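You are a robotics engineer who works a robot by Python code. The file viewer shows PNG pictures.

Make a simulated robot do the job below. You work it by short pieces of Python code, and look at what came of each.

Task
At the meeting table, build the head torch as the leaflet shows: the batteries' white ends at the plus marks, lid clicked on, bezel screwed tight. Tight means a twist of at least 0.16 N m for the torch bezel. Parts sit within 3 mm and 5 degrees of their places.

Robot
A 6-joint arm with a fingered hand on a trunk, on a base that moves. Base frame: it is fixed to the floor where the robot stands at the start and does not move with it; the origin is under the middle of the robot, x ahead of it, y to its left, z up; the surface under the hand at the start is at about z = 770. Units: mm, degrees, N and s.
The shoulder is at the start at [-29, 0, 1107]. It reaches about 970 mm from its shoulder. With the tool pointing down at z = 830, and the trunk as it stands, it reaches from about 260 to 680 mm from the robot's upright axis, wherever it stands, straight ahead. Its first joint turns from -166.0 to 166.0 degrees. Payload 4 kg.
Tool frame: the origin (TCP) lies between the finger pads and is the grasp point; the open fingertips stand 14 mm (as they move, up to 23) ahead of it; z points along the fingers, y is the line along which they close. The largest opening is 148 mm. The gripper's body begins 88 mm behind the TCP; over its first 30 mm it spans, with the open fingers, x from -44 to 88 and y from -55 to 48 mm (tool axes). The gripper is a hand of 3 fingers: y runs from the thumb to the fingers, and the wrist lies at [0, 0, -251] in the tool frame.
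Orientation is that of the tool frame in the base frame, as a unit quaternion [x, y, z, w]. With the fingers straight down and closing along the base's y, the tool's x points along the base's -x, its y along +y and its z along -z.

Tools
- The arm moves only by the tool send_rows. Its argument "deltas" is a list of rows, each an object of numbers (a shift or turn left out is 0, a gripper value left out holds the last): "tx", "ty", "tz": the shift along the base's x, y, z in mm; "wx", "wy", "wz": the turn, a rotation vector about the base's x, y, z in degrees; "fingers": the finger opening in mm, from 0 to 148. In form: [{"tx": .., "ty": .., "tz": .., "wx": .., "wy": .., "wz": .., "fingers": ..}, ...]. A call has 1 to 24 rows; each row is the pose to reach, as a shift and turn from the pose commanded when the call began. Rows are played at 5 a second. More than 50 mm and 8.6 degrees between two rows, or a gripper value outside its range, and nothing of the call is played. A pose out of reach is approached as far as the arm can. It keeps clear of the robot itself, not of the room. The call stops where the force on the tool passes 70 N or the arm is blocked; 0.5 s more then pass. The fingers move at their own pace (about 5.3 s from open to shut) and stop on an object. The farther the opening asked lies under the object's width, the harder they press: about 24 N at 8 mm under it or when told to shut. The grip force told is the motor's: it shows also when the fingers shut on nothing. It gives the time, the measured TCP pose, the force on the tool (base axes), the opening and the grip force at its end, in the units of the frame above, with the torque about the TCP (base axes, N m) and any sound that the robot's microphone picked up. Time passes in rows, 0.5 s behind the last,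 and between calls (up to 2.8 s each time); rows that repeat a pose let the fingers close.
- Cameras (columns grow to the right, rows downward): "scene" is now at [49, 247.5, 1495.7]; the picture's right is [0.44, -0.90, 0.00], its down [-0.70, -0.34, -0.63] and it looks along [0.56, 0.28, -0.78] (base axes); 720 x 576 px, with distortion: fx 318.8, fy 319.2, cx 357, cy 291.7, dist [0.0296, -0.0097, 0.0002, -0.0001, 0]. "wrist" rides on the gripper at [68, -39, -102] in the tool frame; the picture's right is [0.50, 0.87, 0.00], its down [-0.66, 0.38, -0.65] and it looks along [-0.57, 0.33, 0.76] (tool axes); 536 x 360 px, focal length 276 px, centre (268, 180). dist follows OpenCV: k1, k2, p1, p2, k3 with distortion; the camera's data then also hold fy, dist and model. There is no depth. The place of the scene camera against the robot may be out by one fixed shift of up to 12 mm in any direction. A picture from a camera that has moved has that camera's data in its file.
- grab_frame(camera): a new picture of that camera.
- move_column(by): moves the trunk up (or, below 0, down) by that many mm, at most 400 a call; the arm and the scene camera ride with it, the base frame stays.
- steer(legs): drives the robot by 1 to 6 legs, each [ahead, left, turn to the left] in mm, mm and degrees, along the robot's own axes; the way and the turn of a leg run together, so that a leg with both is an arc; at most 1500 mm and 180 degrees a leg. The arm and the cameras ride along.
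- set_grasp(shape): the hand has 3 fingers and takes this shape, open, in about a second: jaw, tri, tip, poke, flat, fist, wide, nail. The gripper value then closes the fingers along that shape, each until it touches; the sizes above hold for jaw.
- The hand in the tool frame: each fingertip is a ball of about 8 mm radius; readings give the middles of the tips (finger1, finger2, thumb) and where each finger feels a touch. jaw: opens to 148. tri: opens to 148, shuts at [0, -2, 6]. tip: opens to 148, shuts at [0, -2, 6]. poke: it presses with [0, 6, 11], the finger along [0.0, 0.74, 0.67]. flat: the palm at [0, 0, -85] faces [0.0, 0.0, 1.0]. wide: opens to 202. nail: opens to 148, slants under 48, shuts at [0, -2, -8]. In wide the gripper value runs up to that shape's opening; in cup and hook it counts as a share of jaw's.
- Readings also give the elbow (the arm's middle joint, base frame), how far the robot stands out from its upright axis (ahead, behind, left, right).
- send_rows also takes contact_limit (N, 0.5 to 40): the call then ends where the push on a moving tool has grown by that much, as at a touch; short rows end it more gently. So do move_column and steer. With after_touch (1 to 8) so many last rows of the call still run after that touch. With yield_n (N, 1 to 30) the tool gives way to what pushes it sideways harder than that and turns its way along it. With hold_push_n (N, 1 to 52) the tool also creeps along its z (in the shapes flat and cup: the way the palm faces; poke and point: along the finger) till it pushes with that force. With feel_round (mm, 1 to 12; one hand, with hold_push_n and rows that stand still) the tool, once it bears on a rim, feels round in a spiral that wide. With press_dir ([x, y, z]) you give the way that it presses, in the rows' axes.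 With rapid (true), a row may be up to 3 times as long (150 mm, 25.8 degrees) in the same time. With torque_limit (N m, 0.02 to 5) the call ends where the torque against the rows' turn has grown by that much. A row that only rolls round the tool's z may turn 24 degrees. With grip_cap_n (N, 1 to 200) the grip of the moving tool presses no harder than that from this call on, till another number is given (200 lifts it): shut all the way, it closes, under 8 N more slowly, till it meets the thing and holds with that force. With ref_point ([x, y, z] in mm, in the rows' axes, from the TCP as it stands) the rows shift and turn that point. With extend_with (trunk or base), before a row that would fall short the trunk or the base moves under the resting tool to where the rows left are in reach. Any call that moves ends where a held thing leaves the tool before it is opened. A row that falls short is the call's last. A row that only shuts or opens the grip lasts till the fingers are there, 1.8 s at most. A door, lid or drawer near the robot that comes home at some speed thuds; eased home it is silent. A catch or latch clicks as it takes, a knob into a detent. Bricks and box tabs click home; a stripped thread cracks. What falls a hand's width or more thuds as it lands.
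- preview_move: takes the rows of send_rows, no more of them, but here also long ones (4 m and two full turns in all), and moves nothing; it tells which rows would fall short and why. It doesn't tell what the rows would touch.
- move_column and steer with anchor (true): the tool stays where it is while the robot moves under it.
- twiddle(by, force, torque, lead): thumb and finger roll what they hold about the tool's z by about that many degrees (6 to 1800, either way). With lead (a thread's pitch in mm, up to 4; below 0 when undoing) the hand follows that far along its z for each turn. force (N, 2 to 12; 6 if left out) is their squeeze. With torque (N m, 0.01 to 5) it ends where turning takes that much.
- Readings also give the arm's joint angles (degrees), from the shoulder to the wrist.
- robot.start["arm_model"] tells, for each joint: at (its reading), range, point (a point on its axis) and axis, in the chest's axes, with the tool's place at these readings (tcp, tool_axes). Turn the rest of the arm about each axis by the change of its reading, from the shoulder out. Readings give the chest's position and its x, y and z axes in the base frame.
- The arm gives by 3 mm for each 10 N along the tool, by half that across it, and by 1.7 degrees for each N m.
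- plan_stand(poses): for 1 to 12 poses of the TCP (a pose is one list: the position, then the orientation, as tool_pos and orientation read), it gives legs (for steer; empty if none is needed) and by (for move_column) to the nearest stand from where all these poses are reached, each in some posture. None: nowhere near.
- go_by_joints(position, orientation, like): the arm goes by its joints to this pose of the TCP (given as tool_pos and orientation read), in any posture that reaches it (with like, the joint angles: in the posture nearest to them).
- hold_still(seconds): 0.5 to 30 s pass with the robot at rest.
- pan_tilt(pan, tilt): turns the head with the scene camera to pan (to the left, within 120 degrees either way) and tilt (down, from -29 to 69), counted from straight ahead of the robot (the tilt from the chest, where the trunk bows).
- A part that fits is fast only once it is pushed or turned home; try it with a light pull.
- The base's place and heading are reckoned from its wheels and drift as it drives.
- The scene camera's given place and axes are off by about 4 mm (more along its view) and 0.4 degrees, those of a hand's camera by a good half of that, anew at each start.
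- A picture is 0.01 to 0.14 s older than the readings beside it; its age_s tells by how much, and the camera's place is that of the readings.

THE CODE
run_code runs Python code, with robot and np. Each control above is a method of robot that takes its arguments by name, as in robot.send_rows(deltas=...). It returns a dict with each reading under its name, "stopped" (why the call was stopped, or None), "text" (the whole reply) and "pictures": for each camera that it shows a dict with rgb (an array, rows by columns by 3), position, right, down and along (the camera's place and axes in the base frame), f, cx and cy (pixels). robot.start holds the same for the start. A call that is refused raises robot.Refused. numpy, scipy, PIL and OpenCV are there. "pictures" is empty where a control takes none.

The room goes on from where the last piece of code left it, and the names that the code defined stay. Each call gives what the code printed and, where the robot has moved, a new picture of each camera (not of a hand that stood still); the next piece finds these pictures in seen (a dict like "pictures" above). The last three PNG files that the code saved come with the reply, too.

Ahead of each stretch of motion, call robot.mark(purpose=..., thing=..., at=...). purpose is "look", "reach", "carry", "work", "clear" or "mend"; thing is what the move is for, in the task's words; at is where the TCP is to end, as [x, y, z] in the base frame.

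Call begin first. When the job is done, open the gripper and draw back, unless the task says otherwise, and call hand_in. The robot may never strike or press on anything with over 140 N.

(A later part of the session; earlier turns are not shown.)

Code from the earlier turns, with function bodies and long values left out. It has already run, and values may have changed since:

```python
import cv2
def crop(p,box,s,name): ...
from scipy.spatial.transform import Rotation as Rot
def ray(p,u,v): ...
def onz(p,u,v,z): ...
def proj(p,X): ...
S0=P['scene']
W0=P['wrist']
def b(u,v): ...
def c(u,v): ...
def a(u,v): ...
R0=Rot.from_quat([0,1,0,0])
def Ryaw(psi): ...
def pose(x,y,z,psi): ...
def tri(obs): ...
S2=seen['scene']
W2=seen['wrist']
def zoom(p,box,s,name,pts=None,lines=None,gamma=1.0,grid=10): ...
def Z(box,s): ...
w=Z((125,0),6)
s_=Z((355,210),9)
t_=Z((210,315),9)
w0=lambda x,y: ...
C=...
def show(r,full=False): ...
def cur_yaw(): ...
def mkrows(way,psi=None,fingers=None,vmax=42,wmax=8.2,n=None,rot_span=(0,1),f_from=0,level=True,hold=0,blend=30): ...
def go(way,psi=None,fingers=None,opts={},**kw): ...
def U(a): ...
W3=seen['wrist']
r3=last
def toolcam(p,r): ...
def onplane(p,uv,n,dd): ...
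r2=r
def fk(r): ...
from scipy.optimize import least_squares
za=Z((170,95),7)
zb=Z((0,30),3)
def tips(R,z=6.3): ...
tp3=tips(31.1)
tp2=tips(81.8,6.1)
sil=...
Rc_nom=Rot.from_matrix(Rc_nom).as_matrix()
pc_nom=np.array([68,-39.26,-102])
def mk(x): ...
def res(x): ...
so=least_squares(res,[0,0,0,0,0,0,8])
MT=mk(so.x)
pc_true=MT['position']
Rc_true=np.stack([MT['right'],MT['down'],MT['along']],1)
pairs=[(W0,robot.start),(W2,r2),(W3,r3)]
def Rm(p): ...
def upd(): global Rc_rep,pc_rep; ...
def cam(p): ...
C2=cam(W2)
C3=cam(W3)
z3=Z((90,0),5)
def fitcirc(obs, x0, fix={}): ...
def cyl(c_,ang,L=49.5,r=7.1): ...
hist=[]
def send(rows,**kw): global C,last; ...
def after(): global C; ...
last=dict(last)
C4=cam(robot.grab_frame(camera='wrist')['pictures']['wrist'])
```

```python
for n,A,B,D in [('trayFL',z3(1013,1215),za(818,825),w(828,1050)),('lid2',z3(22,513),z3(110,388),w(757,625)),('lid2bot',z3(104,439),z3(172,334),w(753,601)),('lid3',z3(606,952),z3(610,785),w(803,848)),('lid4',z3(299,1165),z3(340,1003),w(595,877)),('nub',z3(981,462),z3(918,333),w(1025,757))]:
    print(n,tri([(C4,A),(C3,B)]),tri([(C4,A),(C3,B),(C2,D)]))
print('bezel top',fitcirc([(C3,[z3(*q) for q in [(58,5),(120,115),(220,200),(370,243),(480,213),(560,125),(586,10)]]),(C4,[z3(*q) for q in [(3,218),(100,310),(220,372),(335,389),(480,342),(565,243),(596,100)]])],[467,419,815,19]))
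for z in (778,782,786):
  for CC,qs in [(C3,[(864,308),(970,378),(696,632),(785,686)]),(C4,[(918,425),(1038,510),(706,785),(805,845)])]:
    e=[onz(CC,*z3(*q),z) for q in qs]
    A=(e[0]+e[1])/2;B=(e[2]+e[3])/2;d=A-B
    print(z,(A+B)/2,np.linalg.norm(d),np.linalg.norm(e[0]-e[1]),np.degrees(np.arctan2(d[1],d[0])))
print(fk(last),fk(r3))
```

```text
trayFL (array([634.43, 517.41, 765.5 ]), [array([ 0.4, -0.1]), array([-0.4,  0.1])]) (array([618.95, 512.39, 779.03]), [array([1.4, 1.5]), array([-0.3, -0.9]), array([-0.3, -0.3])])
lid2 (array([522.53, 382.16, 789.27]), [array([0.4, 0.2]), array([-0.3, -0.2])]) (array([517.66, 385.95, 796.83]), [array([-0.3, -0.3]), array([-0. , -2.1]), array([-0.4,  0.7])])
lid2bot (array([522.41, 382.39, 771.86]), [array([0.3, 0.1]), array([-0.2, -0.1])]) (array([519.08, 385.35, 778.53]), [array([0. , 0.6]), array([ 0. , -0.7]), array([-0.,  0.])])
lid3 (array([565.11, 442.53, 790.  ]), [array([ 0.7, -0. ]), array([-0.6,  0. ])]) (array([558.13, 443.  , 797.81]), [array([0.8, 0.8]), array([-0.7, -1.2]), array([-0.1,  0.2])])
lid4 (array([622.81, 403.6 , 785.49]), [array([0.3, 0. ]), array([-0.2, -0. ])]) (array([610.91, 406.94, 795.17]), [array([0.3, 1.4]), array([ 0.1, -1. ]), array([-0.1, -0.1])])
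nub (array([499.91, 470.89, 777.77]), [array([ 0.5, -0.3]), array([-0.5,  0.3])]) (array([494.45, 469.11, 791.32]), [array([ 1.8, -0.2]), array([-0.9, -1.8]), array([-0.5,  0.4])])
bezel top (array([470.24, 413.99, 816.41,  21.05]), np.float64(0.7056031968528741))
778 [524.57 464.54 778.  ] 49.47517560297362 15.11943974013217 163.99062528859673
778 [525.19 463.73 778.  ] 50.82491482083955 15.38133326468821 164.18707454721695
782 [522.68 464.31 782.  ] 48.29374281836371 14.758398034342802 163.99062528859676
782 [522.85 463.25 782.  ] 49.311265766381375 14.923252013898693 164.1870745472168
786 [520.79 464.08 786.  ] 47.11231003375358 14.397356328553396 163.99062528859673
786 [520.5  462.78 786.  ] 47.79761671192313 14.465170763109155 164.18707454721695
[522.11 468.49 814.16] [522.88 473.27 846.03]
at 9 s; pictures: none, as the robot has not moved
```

```python
log=[]  # (picture, reading)
def fuse(i):
    p,r=log[i];f=fk(r);num=np.zeros(3);den=0
    for pj,rj in log:
        fj=fk(rj);wt=np.exp(-np.sum((fj-f)**2)/(2*120**2))+.01
        num+=wt*(fj-(np.array(rj['tool_pos'])+cam(pj)['tcp'])/2);den+=wt
    return .5*(f-num/den)+.25*np.array(r['tool_pos'])+.25*cam(p)['tcp']
def fcam(i,rgb=None):
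    p,r=log[i];tcp=fuse(i)
    Rt=Rot.from_matrix([cam(p)['Rt'],Rot.from_quat(r['orientation']).as_matrix()]).mean().as_matrix();R=Rt@Rc_true
    return dict(rgb=p['rgb'] if rgb is None else rgb,position=tcp+Rt@pc_true,right=R[:,0],down=R[:,1],along=R[:,2],f=276.2,cx=267.5,cy=179.5,tcp=tcp,Rt=Rt)
log=list(pairs);pairs=log;upd();print(pc_rep)
def after():
    global C,last
    show(last)
    p=robot.grab_frame(camera='wrist')['pictures']['wrist']
    log.append((p,dict(last)));upd();C=fcam(len(log)-1);last=dict(last)
    last['tool_pos']=list(C['tcp']);print('    fused',C['tcp'],(Rot.from_matrix(C['Rt'])*R0.inv()).as_euler('ZYX',degrees=True),'cam',cam(p)['tcp'],'fk',fk(last),'#',len(log)-1)
for i in range(4): print(fuse(i))
last['tool_pos']=list(fuse(3))
go([[524.2,468.6,793]],-16,vmax=9)
zoom(C,(90,20,350,280),5,'a.png',grid=20)
```

```text
[  68.65  -38.75 -101.25]
[ 408.23  -31.16 1111.71]
[ 412.56  320.75 1111.56]
[522.49 473.17 844.43]
[522.09 468.26 812.28]
4 rows
pos [523.7, 468.5, 793.1] ypr [-15.86   0.     0.  ] F [0.7, 0.0, 1.2] T [-0.03, 0.02, 0.0] w 46.7 gf 0.1 stop None
    fingertips: [[26.2, 15.2, 6.5], [-27.1, 14.9, 6.0], [0.0, -31.4, 7.0]]
    touch: [-, -, [0.2, -33.3, 15.2]]
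    joint angles: [-7.9, 48.2, 0.0, 82.4, -1.7, 40.9, -49.7]
    joints allow a turn about the tool's z of: [220.0, -120.0]
    fused [523.77 468.16 792.91] [-15.84   0.02  -0.02] cam [524.03 467.72 792.75] fk [523.8  468.32 794.58] # 4
at 10 s; pictures: scene, wrist, a.png
```

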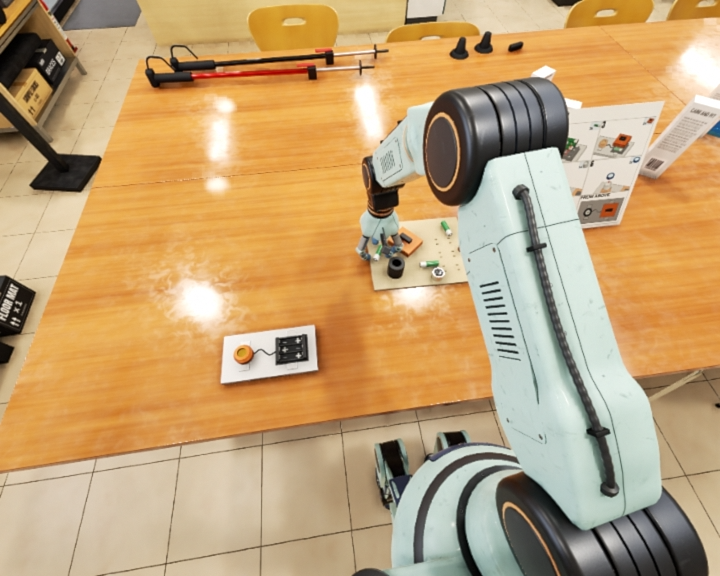

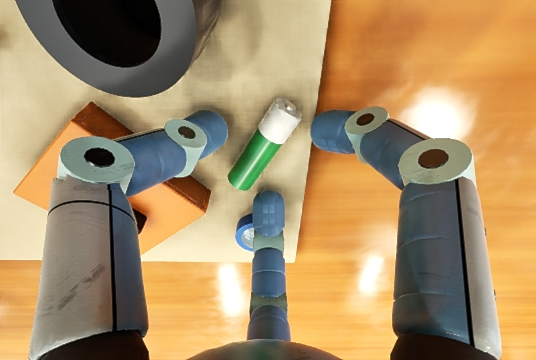

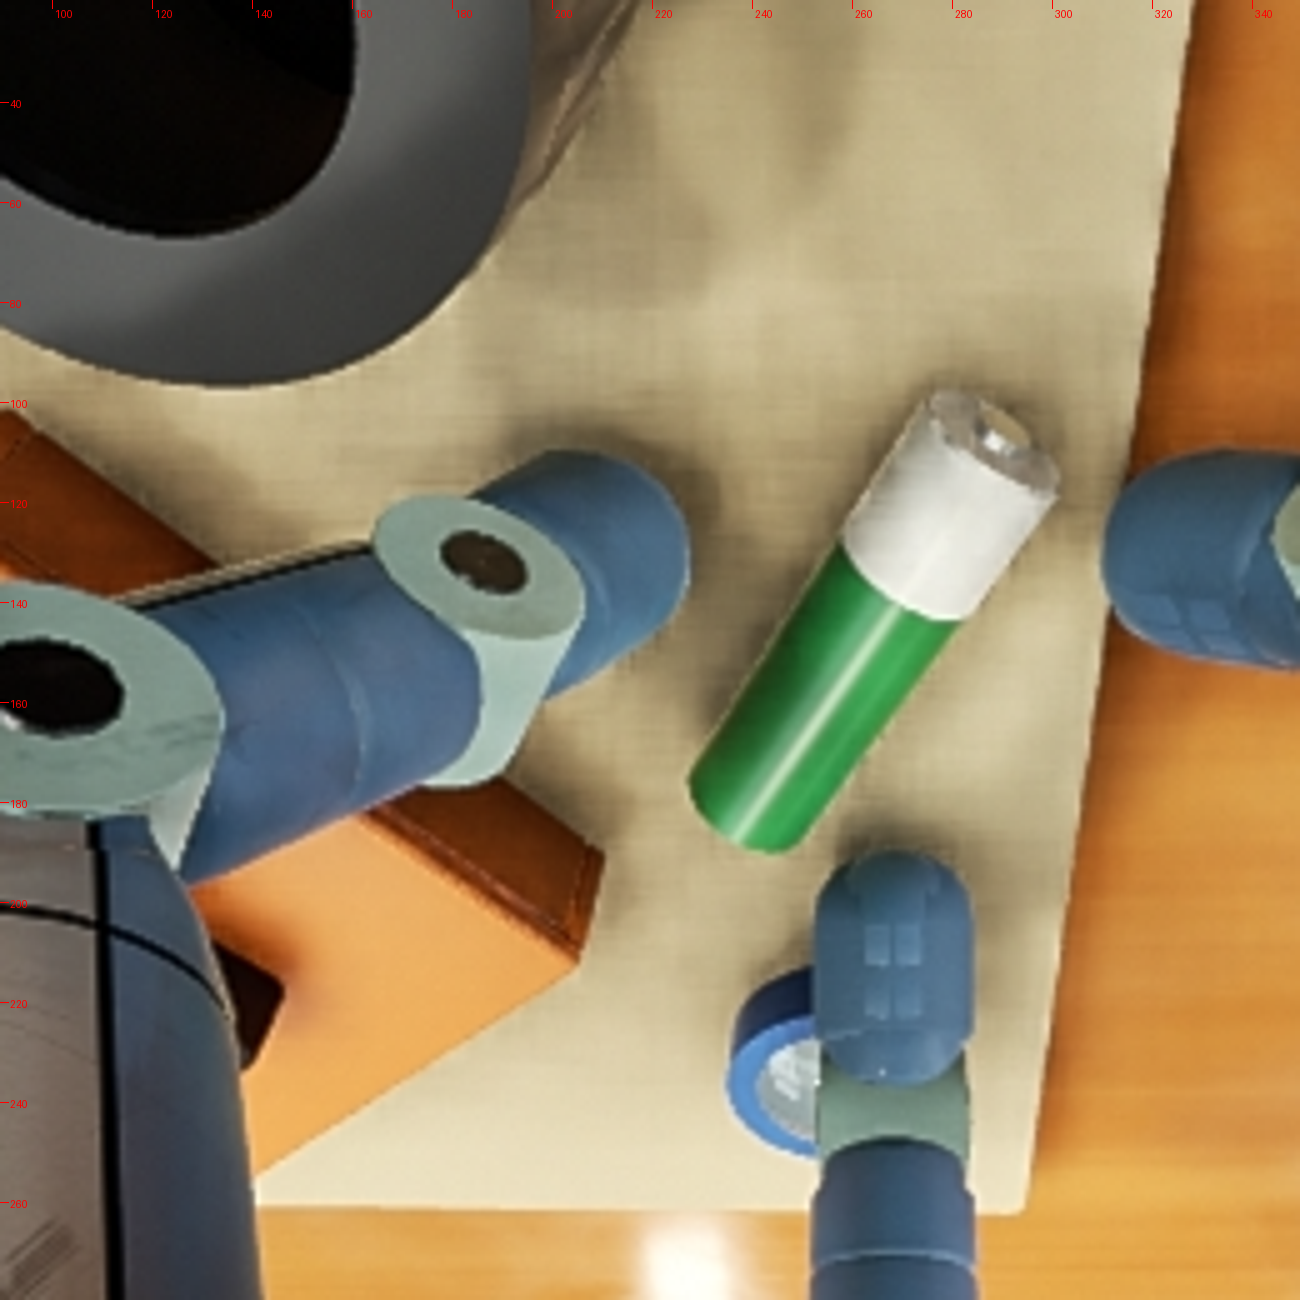

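```python
z5=Z((90,20),5);ZM=777.6
e=[onz(C,*z5(*q),ZM+7.25) for q in [(926,398),(1057,494),(689,775),(797,846)]]
A=(e[0]+e[1])/2;B=(e[2]+e[3])/2;d=A-B;m=(A+B)/2
print(m,np.linalg.norm(d),np.linalg.norm(e[0]-e[1]),np.degrees(np.arctan2(d[1],d[0])),C['Rt'].T@(m-C['tcp']))
t=m+5*U(74)+0.5*U(164);t[2]=794.2;print(t)
go([t],None,12,n=1,hold=6,level=False,opts=dict(grip_cap_n=10))
zoom(C,(150,60,390,260),5,'a.png',grid=20)
```

```text
[520.34 463.42 784.85] 47.91650397460512 14.611335857481901 163.94477424690484 [ 2.   -5.49  8.07]
[521.24 468.37 794.2 ]
7 rows
pos [520.7, 469.0, 795.2] ypr [-15.86   0.     0.  ] F [0.3, 0.1, -0.7] T [0.01, 0.02, -0.01] w 19.4 gf 9.8 stop None
    mean force: [-0.05, -0.22, 0.16]
    fingertips: [[6.9, 8.6, 2.5], [-7.2, 7.3, 2.0], [0.2, -15.6, 4.9]]
    touch: [[4.8, 3.7, 7.6], [-5.4, 3.6, 8.3], [0.1, -10.4, 7.2]]
    joint angles: [-8.1, 47.9, 0.0, 82.9, -1.7, 40.7, -49.6]
    joints allow a turn about the tool's z of: [220.0, -120.0]
    fused [521.23 468.93 794.63] [-15.83   0.01   0.04] cam [521.79 468.06 795.08] fk [521.43 469.63 795.44] # 5
at 12 s; pictures: scene, wrist, a.png
```

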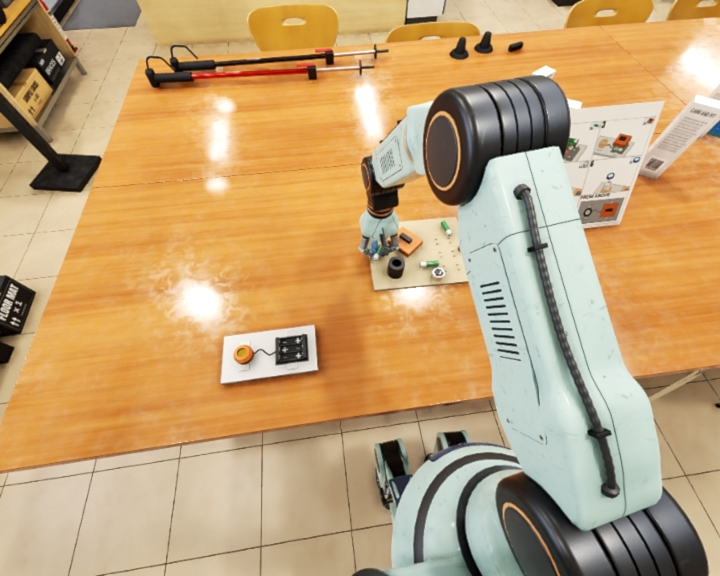

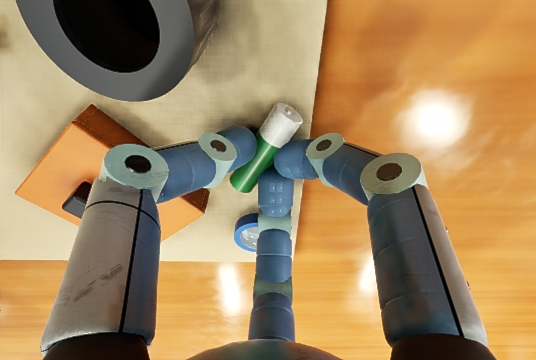

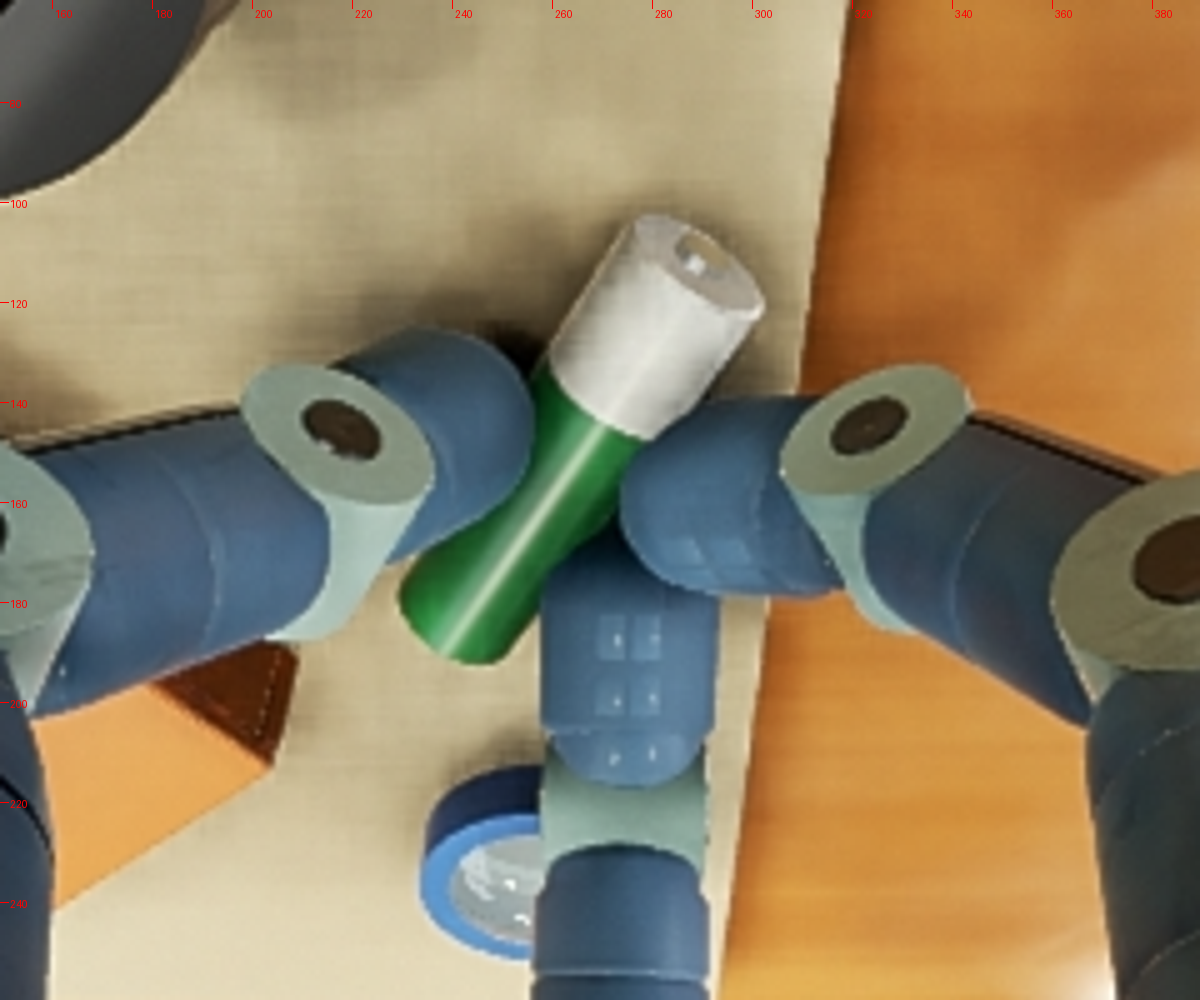

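```python
Cg=C
robot.mark(purpose='carry',thing='first battery to the battery box',at=[238,643,800])
p=np.array(last['tool_pos'])
go([p+[0,0,9]],vmax=3.5,level=False)
zoom(C,(150,60,390,260),5,'a.png',grid=20)
```

```text
4 rows
pos [521.8, 467.6, 803.7] ypr [-15.86   0.     0.  ] F [0.1, -0.2, -0.4] T [-0.02, 0.01, -0.01] w 19.4 gf 9.7 stop None
    fingertips: [[6.9, 8.6, 2.5], [-7.2, 7.3, 2.0], [0.2, -15.6, 4.9]]
    touch: [[4.8, 4.5, 7.7], [-5.3, 3.7, 8.0], [0.8, -11.7, 7.3]]
    joint angles: [-8.1, 47.0, 0.0, 83.1, -1.7, 41.4, -49.6]
    joints allow a turn about the tool's z of: [220.0, -120.0]
    fused [521.54 468.61 803.13] [-15.89  -0.01   0.03] cam [521.47 469.02 803.39] fk [521.59 469.46 803.81] # 6
at 13 s; pictures: scene, wrist, a.png
```

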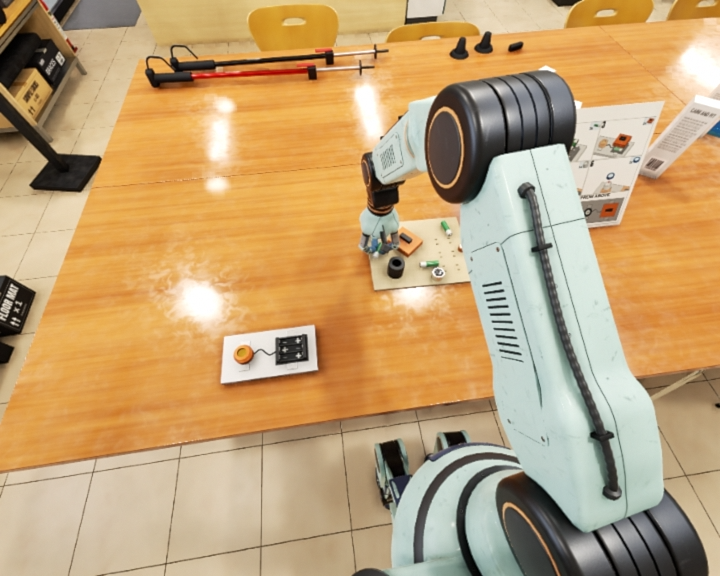

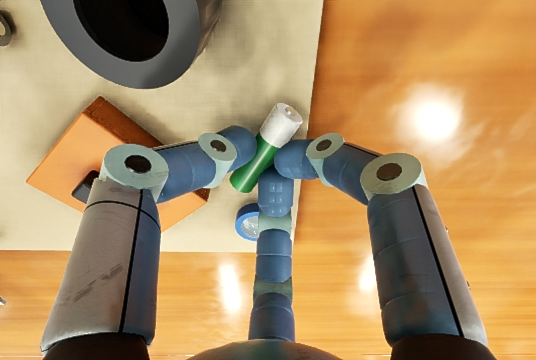

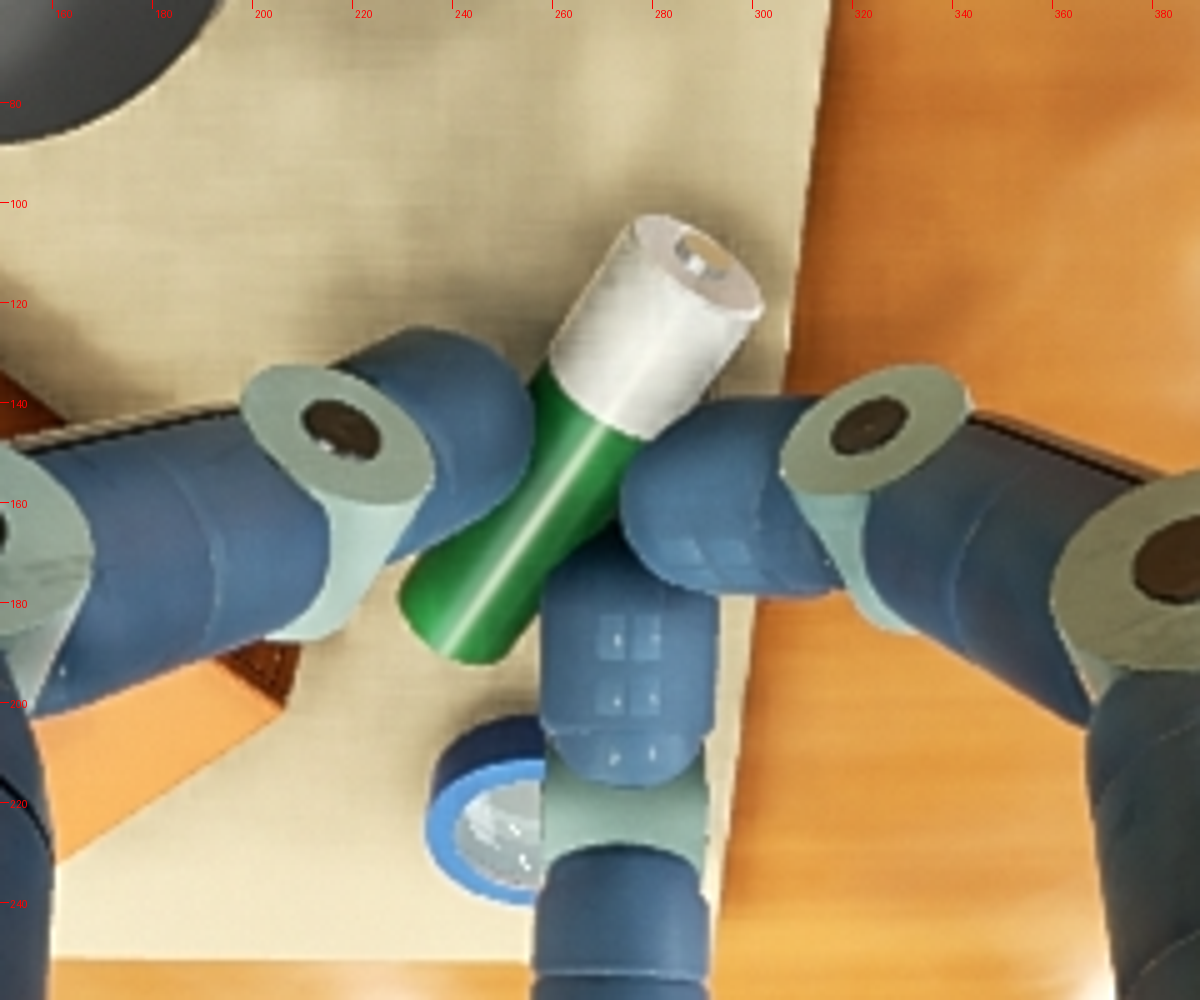

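```python
p=np.array(last['tool_pos'])
go([[p[0],p[1],862],[238,639,850]],105.5,vmax=32,rot_span=(.15,1))
C7=C;i7=len(log)-1
zoom(C,(150,20,390,220),5,'a.png',grid=20,gamma=.6)
```

```text
19 rows
pos [237.7, 638.9, 850.5] ypr [105.69   0.05   0.25] F [0.6, -0.3, 0.4] T [-0.02, 0.01, -0.01] w 19.4 gf 10.0 stop None
    fingertips: [[6.9, 8.6, 2.5], [-7.2, 7.3, 2.0], [0.2, -15.6, 4.9]]
    touch: [[5.4, 3.7, 8.6], [-4.9, 3.9, 7.4], [-0.4, -11.7, 7.2]]
    joint angles: [-42.4, 32.5, 0.0, 109.5, -10.3, 32.3, -129.5]
    joints allow a turn about the tool's z of: [300.0, -40.0]
    fused [237.6  639.05 850.01] [105.65  -0.01   0.26] cam [237.42 639.32 849.62] fk [238.3  638.65 850.36] # 7
at 17 s; pictures: scene, wrist, a.png
```

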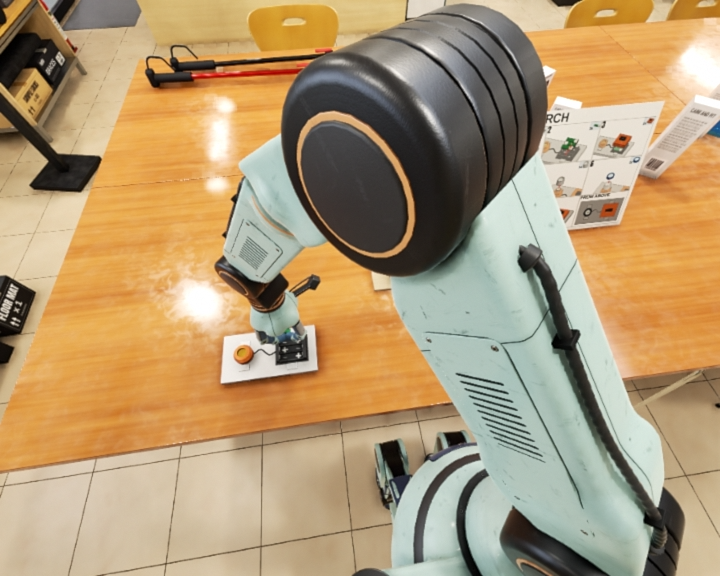

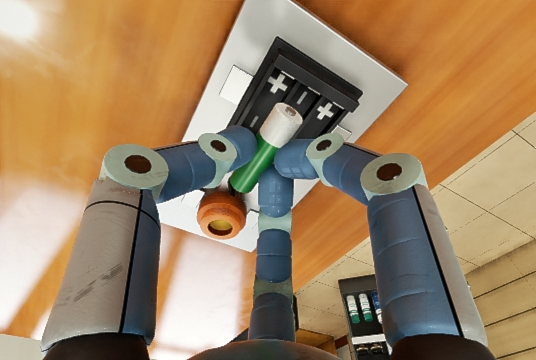

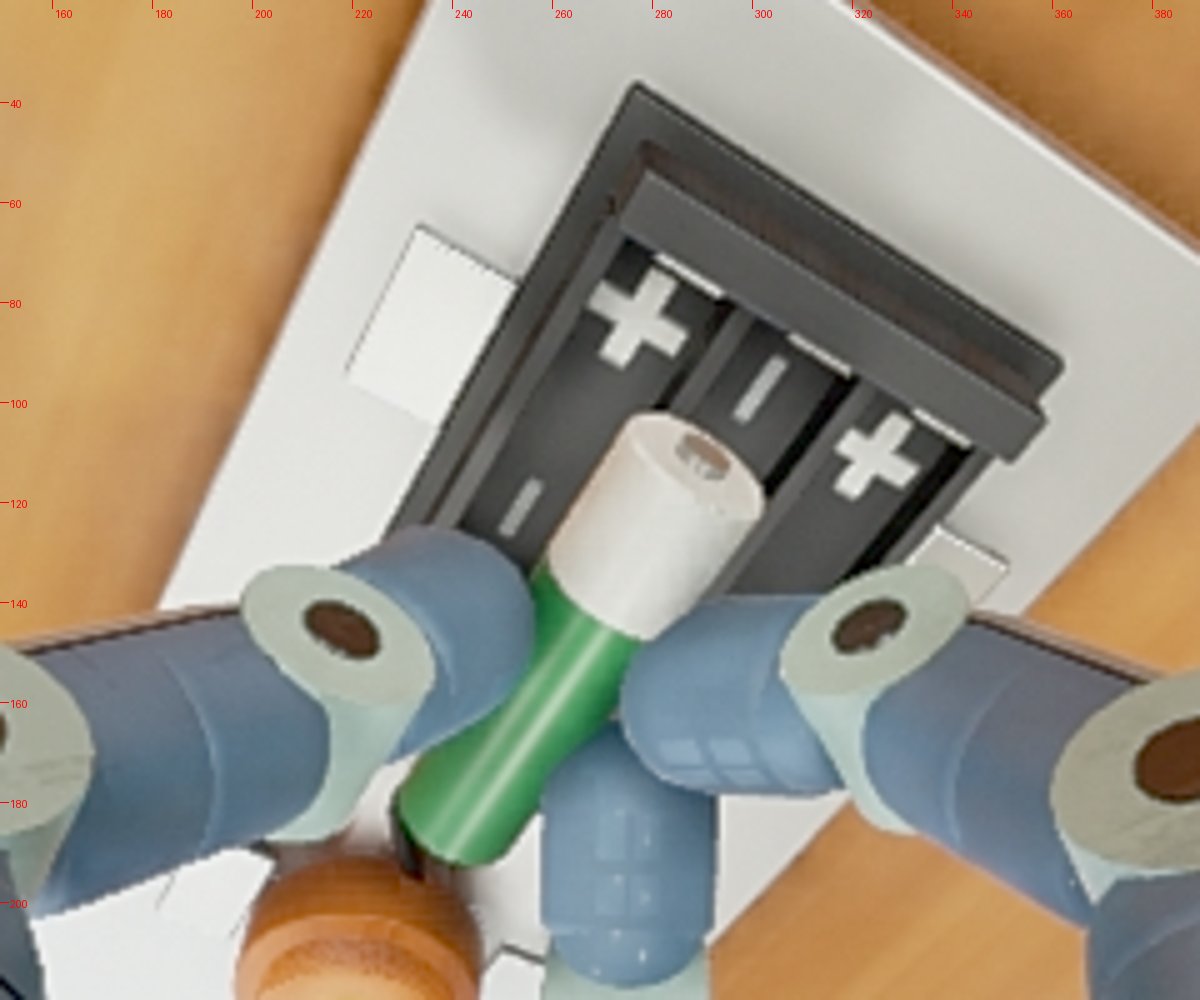

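```python
def blob(p,uv,rad,frac=.5):
    g=p['rgb'].astype(float).mean(2);u0,v0=int(round(uv[0])),int(round(uv[1]))
    sub=cv2.resize(g[v0-rad:v0+rad+1,u0-rad:u0+rad+1],None,fx=8,fy=8,interpolation=cv2.INTER_CUBIC)
    cpx=sub[rad*8+4,rad*8+4];th=np.percentile(sub,25)*(1-frac)+cpx*frac
    n,lab=cv2.connectedComponents((sub>th).astype(np.uint8));m=lab==lab[rad*8+4,rad*8+4]
    yy,xx=np.nonzero(m);return (u0-rad+(xx.mean()+.5)/8-.5,v0-rad+(yy.mean()+.5)/8-.5)
z7=Z((150,20),5)
F7=dict(pf=z7(639,318),mf=z7(521,508),mm=z7(761,389),pn=z7(876,457))
for k in F7: print(k,F7[k],blob(C7,F7[k],13))
for z in (783,787):
    Q={k:onz(C7,*v,z) for k,v in F7.items()};d=Q['mf']-Q['pf'];e_=Q['pf']-Q['pn']
    print(z,(Q['mf']+Q['pf'])/2,np.linalg.norm(d),np.degrees(np.arctan2(d[1],d[0])),np.linalg.norm(e_)/2,np.degrees(np.arctan2(e_[1],e_[0])))
def bat_in_hand(Cg,uvs,z=None):
    e=[onz(Cg,*q,ZM+7.25 if z is None else z) for q in uvs]
    A=(e[0]+e[1])/2;B=(e[2]+e[3])/2;d=Cg['Rt'].T@(A-B);m=Cg['Rt'].T@((A+B)/2-Cg['tcp'])
    print('in hand',m,'len',np.linalg.norm(d),'dia',np.linalg.norm(e[0]-e[1]),np.linalg.norm(e[2]-e[3]),'ang',np.degrees(np.arctan2(d[1],d[0])));return m
zg=Z((150,60),5)
mh=bat_in_hand(fcam(5),[zg(*q) for q in [(632,221),(763,316),(402,585),(506,657)]])
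zoom(C7,(170,0,420,260),4,'a.png',grid=20,gamma=.6,lines=cyl(C7['tcp']+C7['Rt']@mh,105.6,48,7.25))
```

```text
pf (277.3, 83.1) (np.float64(277.1943428074715), np.float64(83.41172576210884))
mf (253.7, 121.1) (np.float64(253.76756501677852), np.float64(120.92260906040269))
mm (301.7, 97.3) (np.float64(301.3622726534589), np.float64(97.59481568691133))
pn (324.7, 110.9) (np.float64(324.48624173868836), np.float64(111.01694839857652))
783 [238.78 640.6  783.  ] 30.419059416730097 105.19133979806911 18.46500128460554 15.14484054496917
787 [240.13 639.25 787.  ] 29.693330150742444 105.1913397980691 18.024468536858315 15.144840544969203
in hand [-0.32 -3.23  9.97] len 47.984151463653696 dia 15.072924784215715 14.776016986032111 ang 0.13949912274304616
at 17 s; pictures: a.png
```

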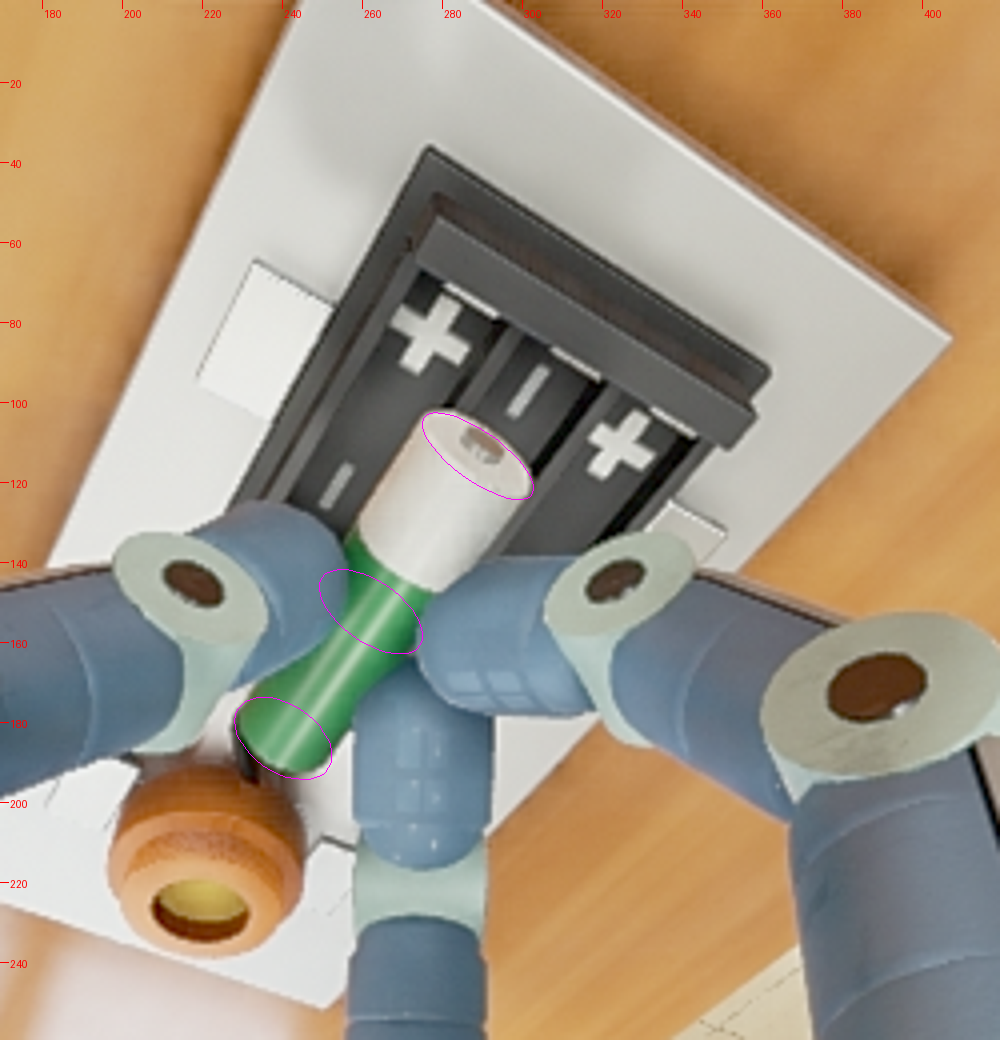

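```python
go([[236.8,639.0,823]],105.2,vmax=10)
C8=C;i8=len(log)-1
zoom(C,(170,30,410,230),5,'a.png',grid=20,gamma=.6)
```

```text
4 rows
pos [236.1, 640.5, 823.0] ypr [105.11   0.02  -0.16] F [-0.3, -0.4, -0.4] T [-0.03, 0.0, 0.03] w 19.4 gf 9.9 stop None
    fingertips: [[6.9, 8.6, 2.5], [-7.2, 7.3, 2.0], [0.2, -15.6, 4.9]]
    touch: [[4.9, 4.0, 7.2], [-4.7, 4.0, 7.5], [-0.4, -10.7, 7.6]]
    joint angles: [-42.5, 35.8, 0.0, 109.3, -12.1, 29.0, -127.0]
    joints allow a turn about the tool's z of: [300.0, -40.0]
    fused [236.33 640.8  823.03] [105.09   0.01  -0.2 ] cam [236.34 640.78 822.82] fk [237.31 640.92 823.73] # 8
at 18 s; pictures: scene, wrist, a.png
```

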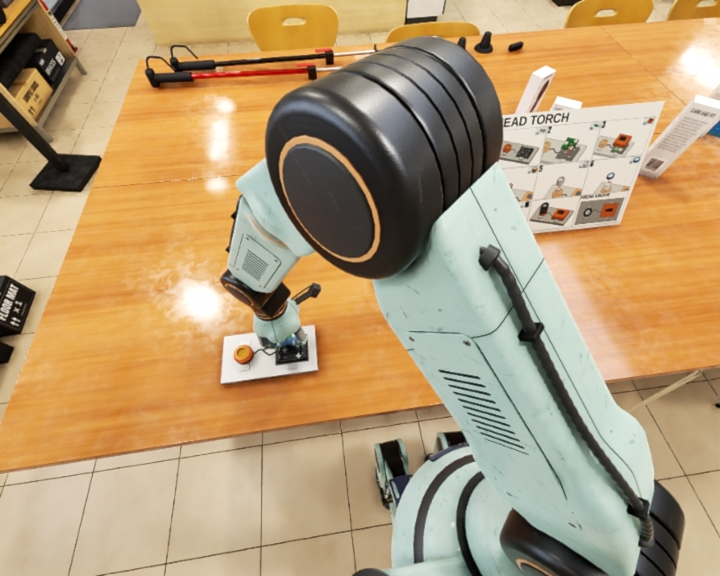

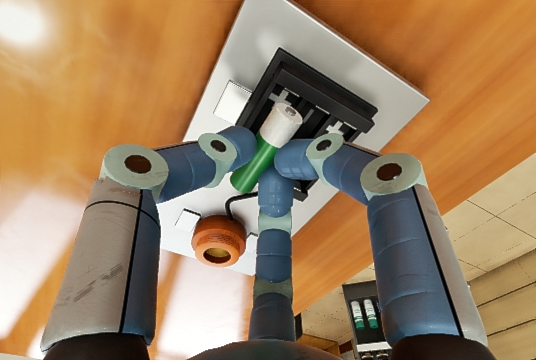

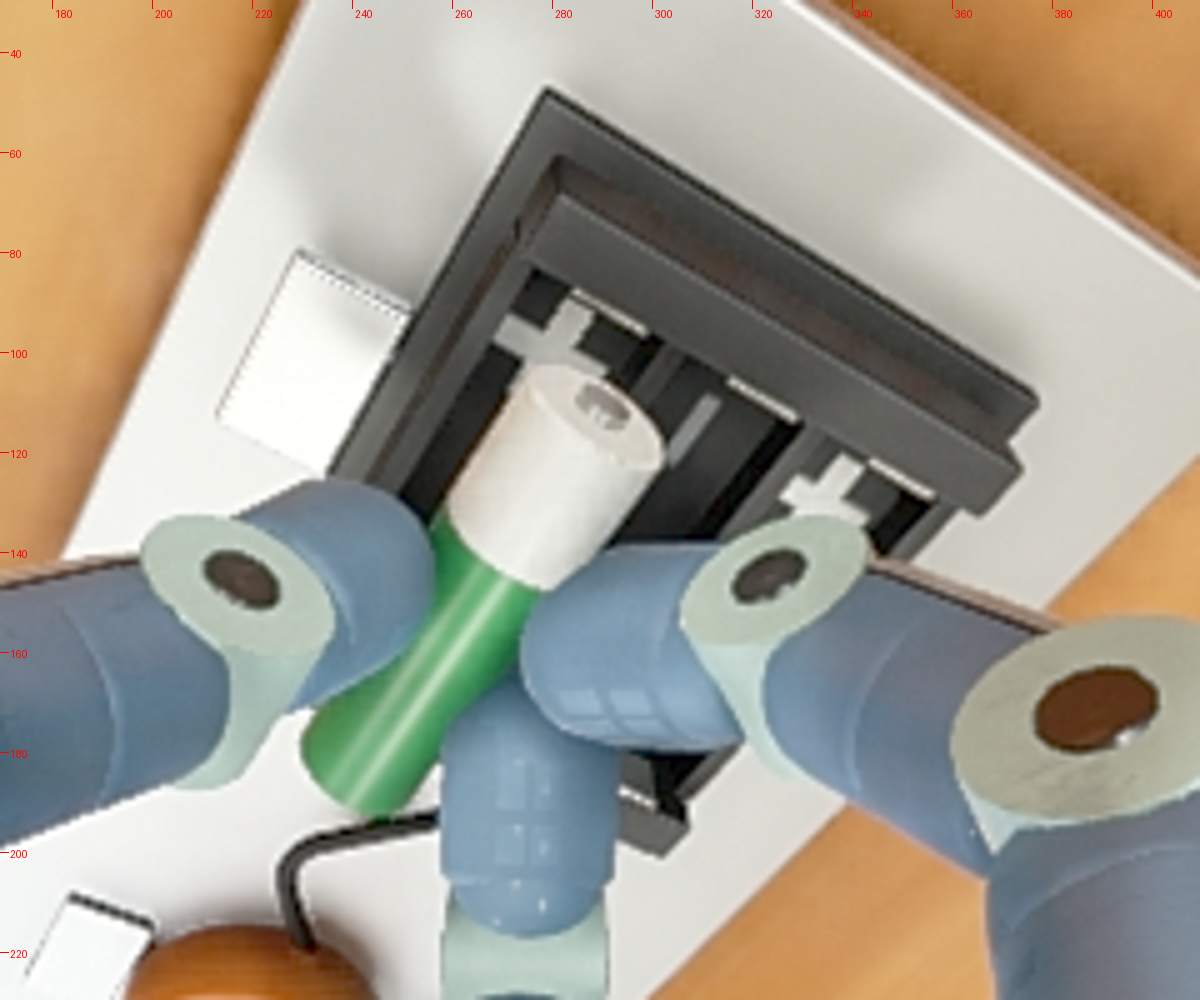

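```python
z8=Z((170,30),5);C7=fcam(7);C8=fcam(8)
N_=U(15.2);E_=U(105.2)
def ne(X): return np.array([X@N_,X@E_,X[2]])
def fromne(n,e,z): return n*N_+e*E_+np.array([0,0,z])
feat={'baseFR':((637,86),(547,92)),'baseNR':((1064,366),(1040,404)),'wallFRo':((650,172),(562,192)),'wallFRi':((615,230),(521,259)),'wallNRo':((1046,420),(1023,469)),'wallNRi':((1010,464),(977,517)),'mm':((759.5,390),(690,429)),'cf':((689,276),(609,312)),'cm':((820,355),(764,399)),'cn':((942,428),(902,478)),'tab':((419,226),(298,254))}
for k,(A,B) in feat.items():
    X,e=tri([(C7,z7(*A)),(C8,z8(*B))]);print(k,ne(X),e)
for z in (794,797,800):
    print(z,[ne(onz(C8,*z8(*q),z)) for q in [(521,259),(977,517),(1023,469),(690,826),(661,857),(902,478),(638,797)]])
print('battery',ne(C8['tcp']+C8['Rt']@np.array([.5,-3.2,10])))
```

```text
baseFR [414.59 515.32 797.72] [array([-0.2, -0. ]), array([0.3, 0. ])]
baseNR [352.73 517.06 790.54] [array([-0.3,  0.3]), array([ 0.4, -0.3])]
wallFRo [409.6  521.05 800.41] [array([-0.3, -0. ]), array([0.4, 0. ])]
wallFRi [410.07 527.34 802.32] [array([-0.3, -0. ]), array([0.4, 0. ])]
wallNRo [354.98 521.12 800.03] [array([-0.2,  0.2]), array([ 0.3, -0.2])]
wallNRi [353.86 528.11 798.22] [array([-0.4,  0.2]), array([ 0.5, -0.3])]
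mm [382.01 538.65 788.54] [array([-0.1,  0. ]), array([ 0.2, -0. ])]
cf [401.08 527.04 803.79] [array([-0.2,  0. ]), array([ 0.3, -0. ])]
cm [383.52 527.18 802.98] [array([-0.1,  0. ]), array([ 0.1, -0. ])]
cn [364.82 528.02 800.03] [array([-0.2,  0.1]), array([ 0.3, -0.1])]
tab [427.26 539.56 795.76] [array([0.1, 0.1]), array([-0.2, -0.1])]
794 [array([408.47, 530.11, 794.  ]), array([351.24, 529.72, 794.  ]), array([351.11, 522.91, 794.  ]), array([351.22, 583.33, 794.  ]), array([351.24, 589.95, 794.  ]), array([361.45, 530.11, 794.  ]), array([359.95, 582.45, 794.  ])]
797 [array([409.1 , 529.14, 797.  ]), array([353.19, 528.75, 797.  ]), array([353.06, 522.09, 797.  ]), array([353.17, 581.12, 797.  ]), array([353.19, 587.59, 797.  ]), array([363.16, 529.13, 797.  ]), array([361.7 , 580.26, 797.  ])]
800 [array([409.73, 528.16, 800.  ]), array([355.14, 527.78, 800.  ]), array([355.01, 521.28, 800.  ]), array([355.12, 578.91, 800.  ]), array([355.14, 585.23, 800.  ]), array([364.87, 528.15, 800.  ]), array([363.45, 578.07, 800.  ])]
battery [399.31 555.91 813.04]
at 18 s; pictures: none, as the robot has not moved
```

```python
def edgepts(p,A,B,n=12,half=4,ch=None):
    g=p['rgb'].astype(np.float32);g=g[:,:,ch].copy() if ch is not None else g.mean(2)
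    A=np.array(A,float);B=np.array(B,float);t=(B-A)/np.linalg.norm(B-A);nn=np.array([-t[1],t[0]]);out=[]
    from scipy.ndimage import map_coordinates as mc
    s=np.arange(-half,half+.01,.1)
    for f_ in np.linspace(0,1,n):
        c_=A+(B-A)*f_;pr=0
        for k in(-1.5,-.5,.5,1.5):
            q=c_+k*t+s[:,None]*nn;pr=pr+mc(g,[q[:,1],q[:,0]],order=1)
        gr=np.abs(np.convolve(np.gradient(pr),np.ones(11)/11,'same'));i=gr.argmax();m=np.abs(s-s[i])<1.2
        out.append(c_+nn*(s[m]@gr[m]/gr[m].sum()))
    return np.array(out)
for CC,far,near,end in [(C7,((235,22),(184,135)),((404,87),(357,136)),((295,5),(402,80))),(C8,((230,32),(184,137)),((426,104),(383,147)),((295,5),(425,96)))]:
    for z in (779,782,785):
        o=[]
        for L in (far,near,end):
            X=np.array([ne(onz(CC,*q,z)) for q in edgepts(CC,*L,ch=2)]);o.append(X)
        print(z,'far',o[0][:,0].mean().round(2),o[0][:,0].std().round(2),'near',o[1][:,0].mean().round(2),o[1][:,0].std().round(2),'w',(o[0][:,0].mean()-o[1][:,0].mean()).round(2),'mid',(o[0][:,0].mean()+o[1][:,0].mean()).round(2)/2,'end',o[2][:,1].mean().round(2))
print(tri([(S2,s_(88,132)),(S0,b(248,105))]),tri([(S2,s_(175,718)),(S0,b(105,605))]),tri([(S2,s_(1103,632)),(S0,b(952,782))]))
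for z in (777,780):
    o=[np.array([ne(onz(S2,*q,z)) for q in edgepts(S2,t_(*A),t_(*B),ch=2,half=3)]) for A,B in [((170,187),(900,92)),((140,609),(930,500)),((125,230),(100,580)),((941,130),(969,460))]]
    print(z,o[0][:,0].mean()-o[1][:,0].mean(),o[2][:,1].mean()-o[3][:,1].mean())
```

```text
779 far 435.51 0.1 near 325.3 0.08 w 110.21 mid 380.405 end 500.2
782 far 435.55 0.1 near 327.27 0.08 w 108.28 mid 381.41 end 499.95
785 far 435.59 0.1 near 329.24 0.08 w 106.35 mid 382.415 end 499.7
779 far 435.44 0.12 near 324.94 0.06 w 110.49 mid 380.19 end 500.76
782 far 435.44 0.11 near 327.23 0.05 w 108.21 mid 381.34 end 500.49
785 far 435.45 0.11 near 329.53 0.05 w 105.92 mid 382.485 end 500.22
(array([631.76, 507.82, 775.81]), [array([-0. , -0.2]), array([-0. ,  0.2])]) (array([417.91, 457.48, 774.01]), [array([-0.,  0.]), array([0., 0.])]) (array([475.98, 195.79, 780.2 ]), [array([0. , 0.3]), array([ 0. , -0.3])])
777 111.17993038302933 212.37592360938027
780 110.70756132602725 211.47360414920695
at 18 s; pictures: none, as the robot has not moved
```

```python
Tn=dict(MT)
print('nub',onz(Tn,*z7(704,455),10),'face',onz(Tn,*z7(693,466),10))
def rel(dn=0,de=0,dz=0): return np.array(last['tool_pos'])+dn*N_+de*E_+np.array([0,0,dz])
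go([rel(-.5,-.4,-8)],None,vmax=5)
C9=C
def boxlines(n0=380.6,e0=555.5,zt=796,zf=784.5):
    L=[]
    for s in(-1,1): L.append([fromne(n0+a_*28.1,e0+s*b_,zt) for a_,b_ in [(-1,26.4),(1,26.4),(1,33.1),(-1,33.1),(-1,26.4)]])
    return L
zoom(C,(170,30,410,230),5,'a.png',grid=20,gamma=.6,lines=boxlines())
print('battery',ne(C['tcp']+C['Rt']@np.array([.5,-3.2,10])))
```

```text
nub [25.06 -3.56 10.  ] face [23.69 -3.82 10.  ]
2 rows
pos [237.5, 639.9, 814.2] ypr [105.11   0.11  -0.23] F [0.6, 0.0, -0.2] T [0.03, 0.0, 0.0] w 19.4 gf 10.5 stop None
    fingertips: [[6.9, 8.6, 2.5], [-7.2, 7.3, 2.0], [0.2, -15.6, 4.9]]
    touch: [[5.8, 4.3, 7.9], [-4.6, 4.4, 7.2], [-0.9, -10.8, 7.3]]
    joint angles: [-42.3, 36.7, 0.0, 109.4, -12.5, 28.1, -126.7]
    joints allow a turn about the tool's z of: [300.0, -40.0]
    fused [237.03 639.7  814.8 ] [105.11   0.06  -0.21] cam [236.98 640.1  815.06] fk [237.45 639.09 815.76] # 9
battery [399.69 554.66 804.81]
at 19 s; pictures: scene, wrist, a.png
```

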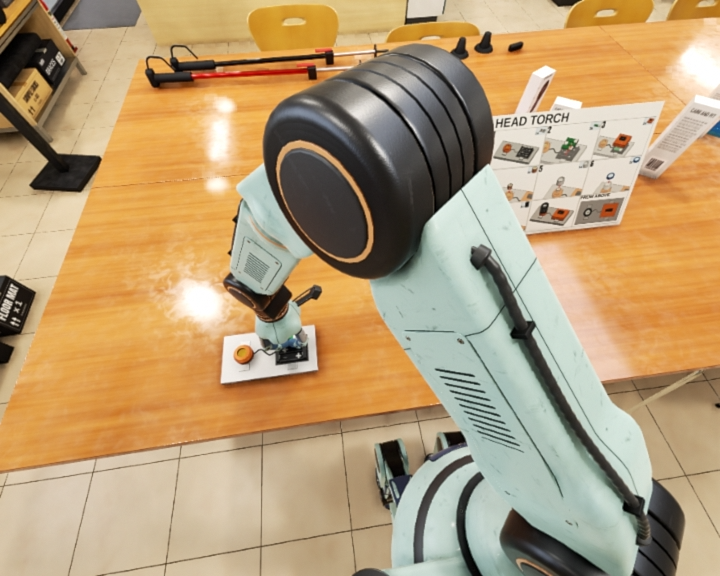

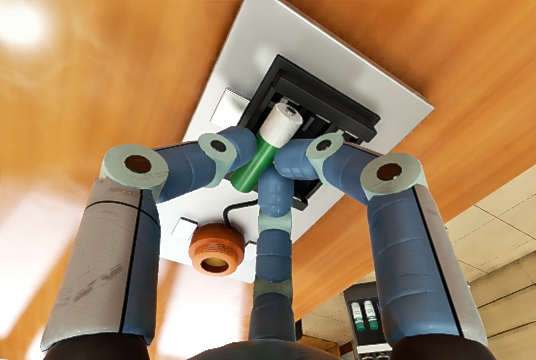

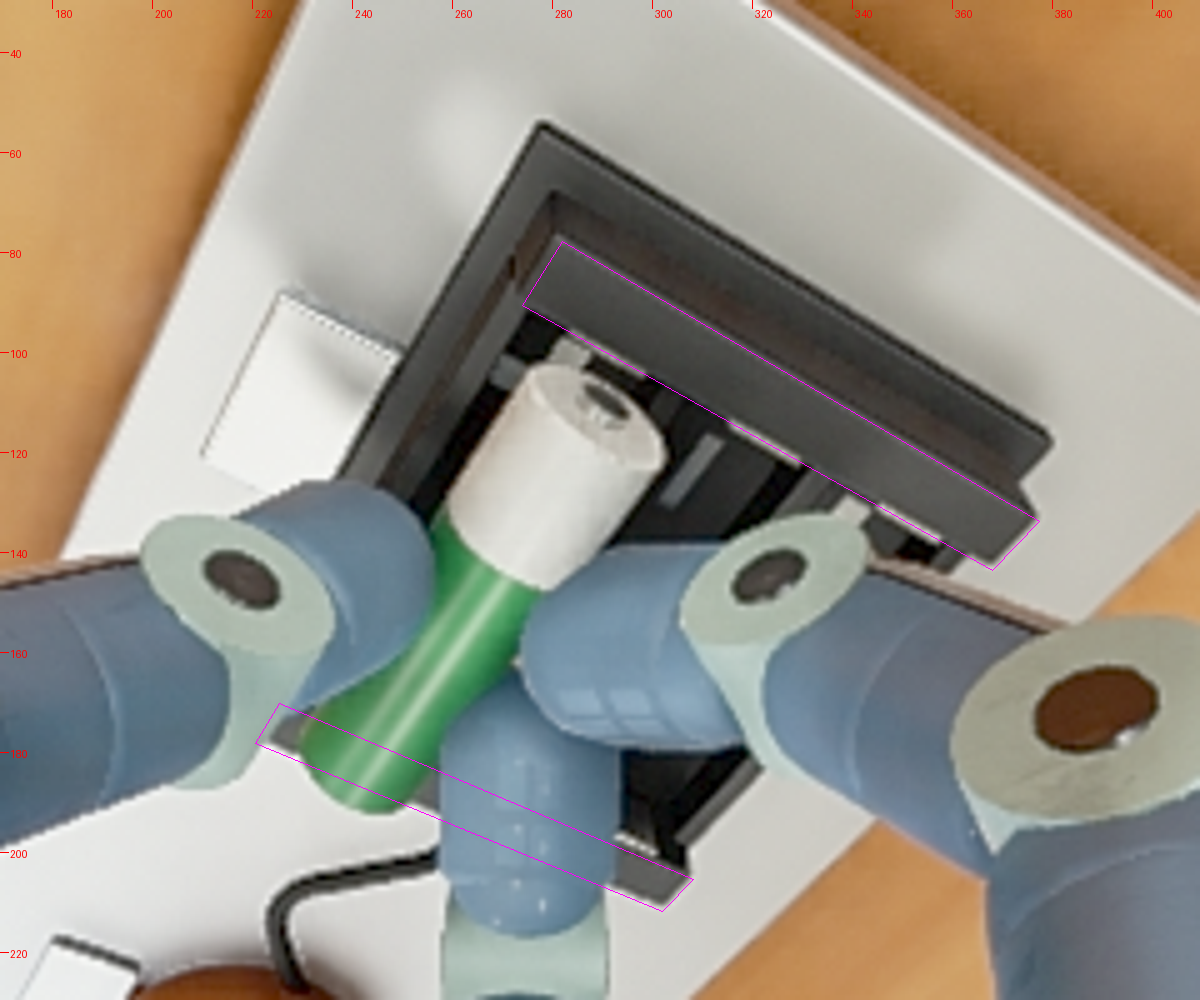

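```python
def down(dn,de,dzs,wz=0,**kw):
    h=dn*N_+de*E_
    return send([dict(tx=float(h[0]),ty=float(h[1]),tz=-float(z),wz=float(wz)) for z in dzs],**kw)
down(-1.0,.4,[1,3,5,7,8.5,10,11,12,13],contact_limit=2.5)
zoom(C,(170,30,410,230),5,'a.png',grid=20,gamma=.6,lines=boxlines())
print('battery',ne(C['tcp']+C['Rt']@np.array([.5,-3.2,10])))
```

```text
pos [236.8, 638.0, 808.5] ypr [105.11   0.11  -0.23] F [-0.2, -0.2, 1.4] T [-0.03, -0.02, 0.02] w 19.4 gf 9.9 stop stopped in row 7: the force on the tool changed by as much as was asked; the commanded pose now lies on the row's line, as far along as the tool got
    fingertips: [[6.9, 8.6, 2.5], [-7.2, 7.3, 2.0], [0.2, -15.6, 4.9]]
    touch: [[4.7, 3.9, 6.7], [-5.4, 3.9, 6.6], [-1.0, -10.5, 7.0]]
    joint angles: [-42.3, 37.6, 0.0, 109.4, -13.0, 27.1, -126.2]
    joints allow a turn about the tool's z of: [300.0, -40.0]
    stopped in row 7: the force on the tool changed by as much as was asked; the commanded pose now lies on the row's line, as far along as the tool got
    fused [236.16 638.91 808.06] [105.08   0.09  -0.28] cam [235.35 639.13 808.24] fk [236.87 639.23 808.33] # 10
battery [398.66 554.12 798.07]
at 21 s; pictures: scene, wrist, a.png
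```

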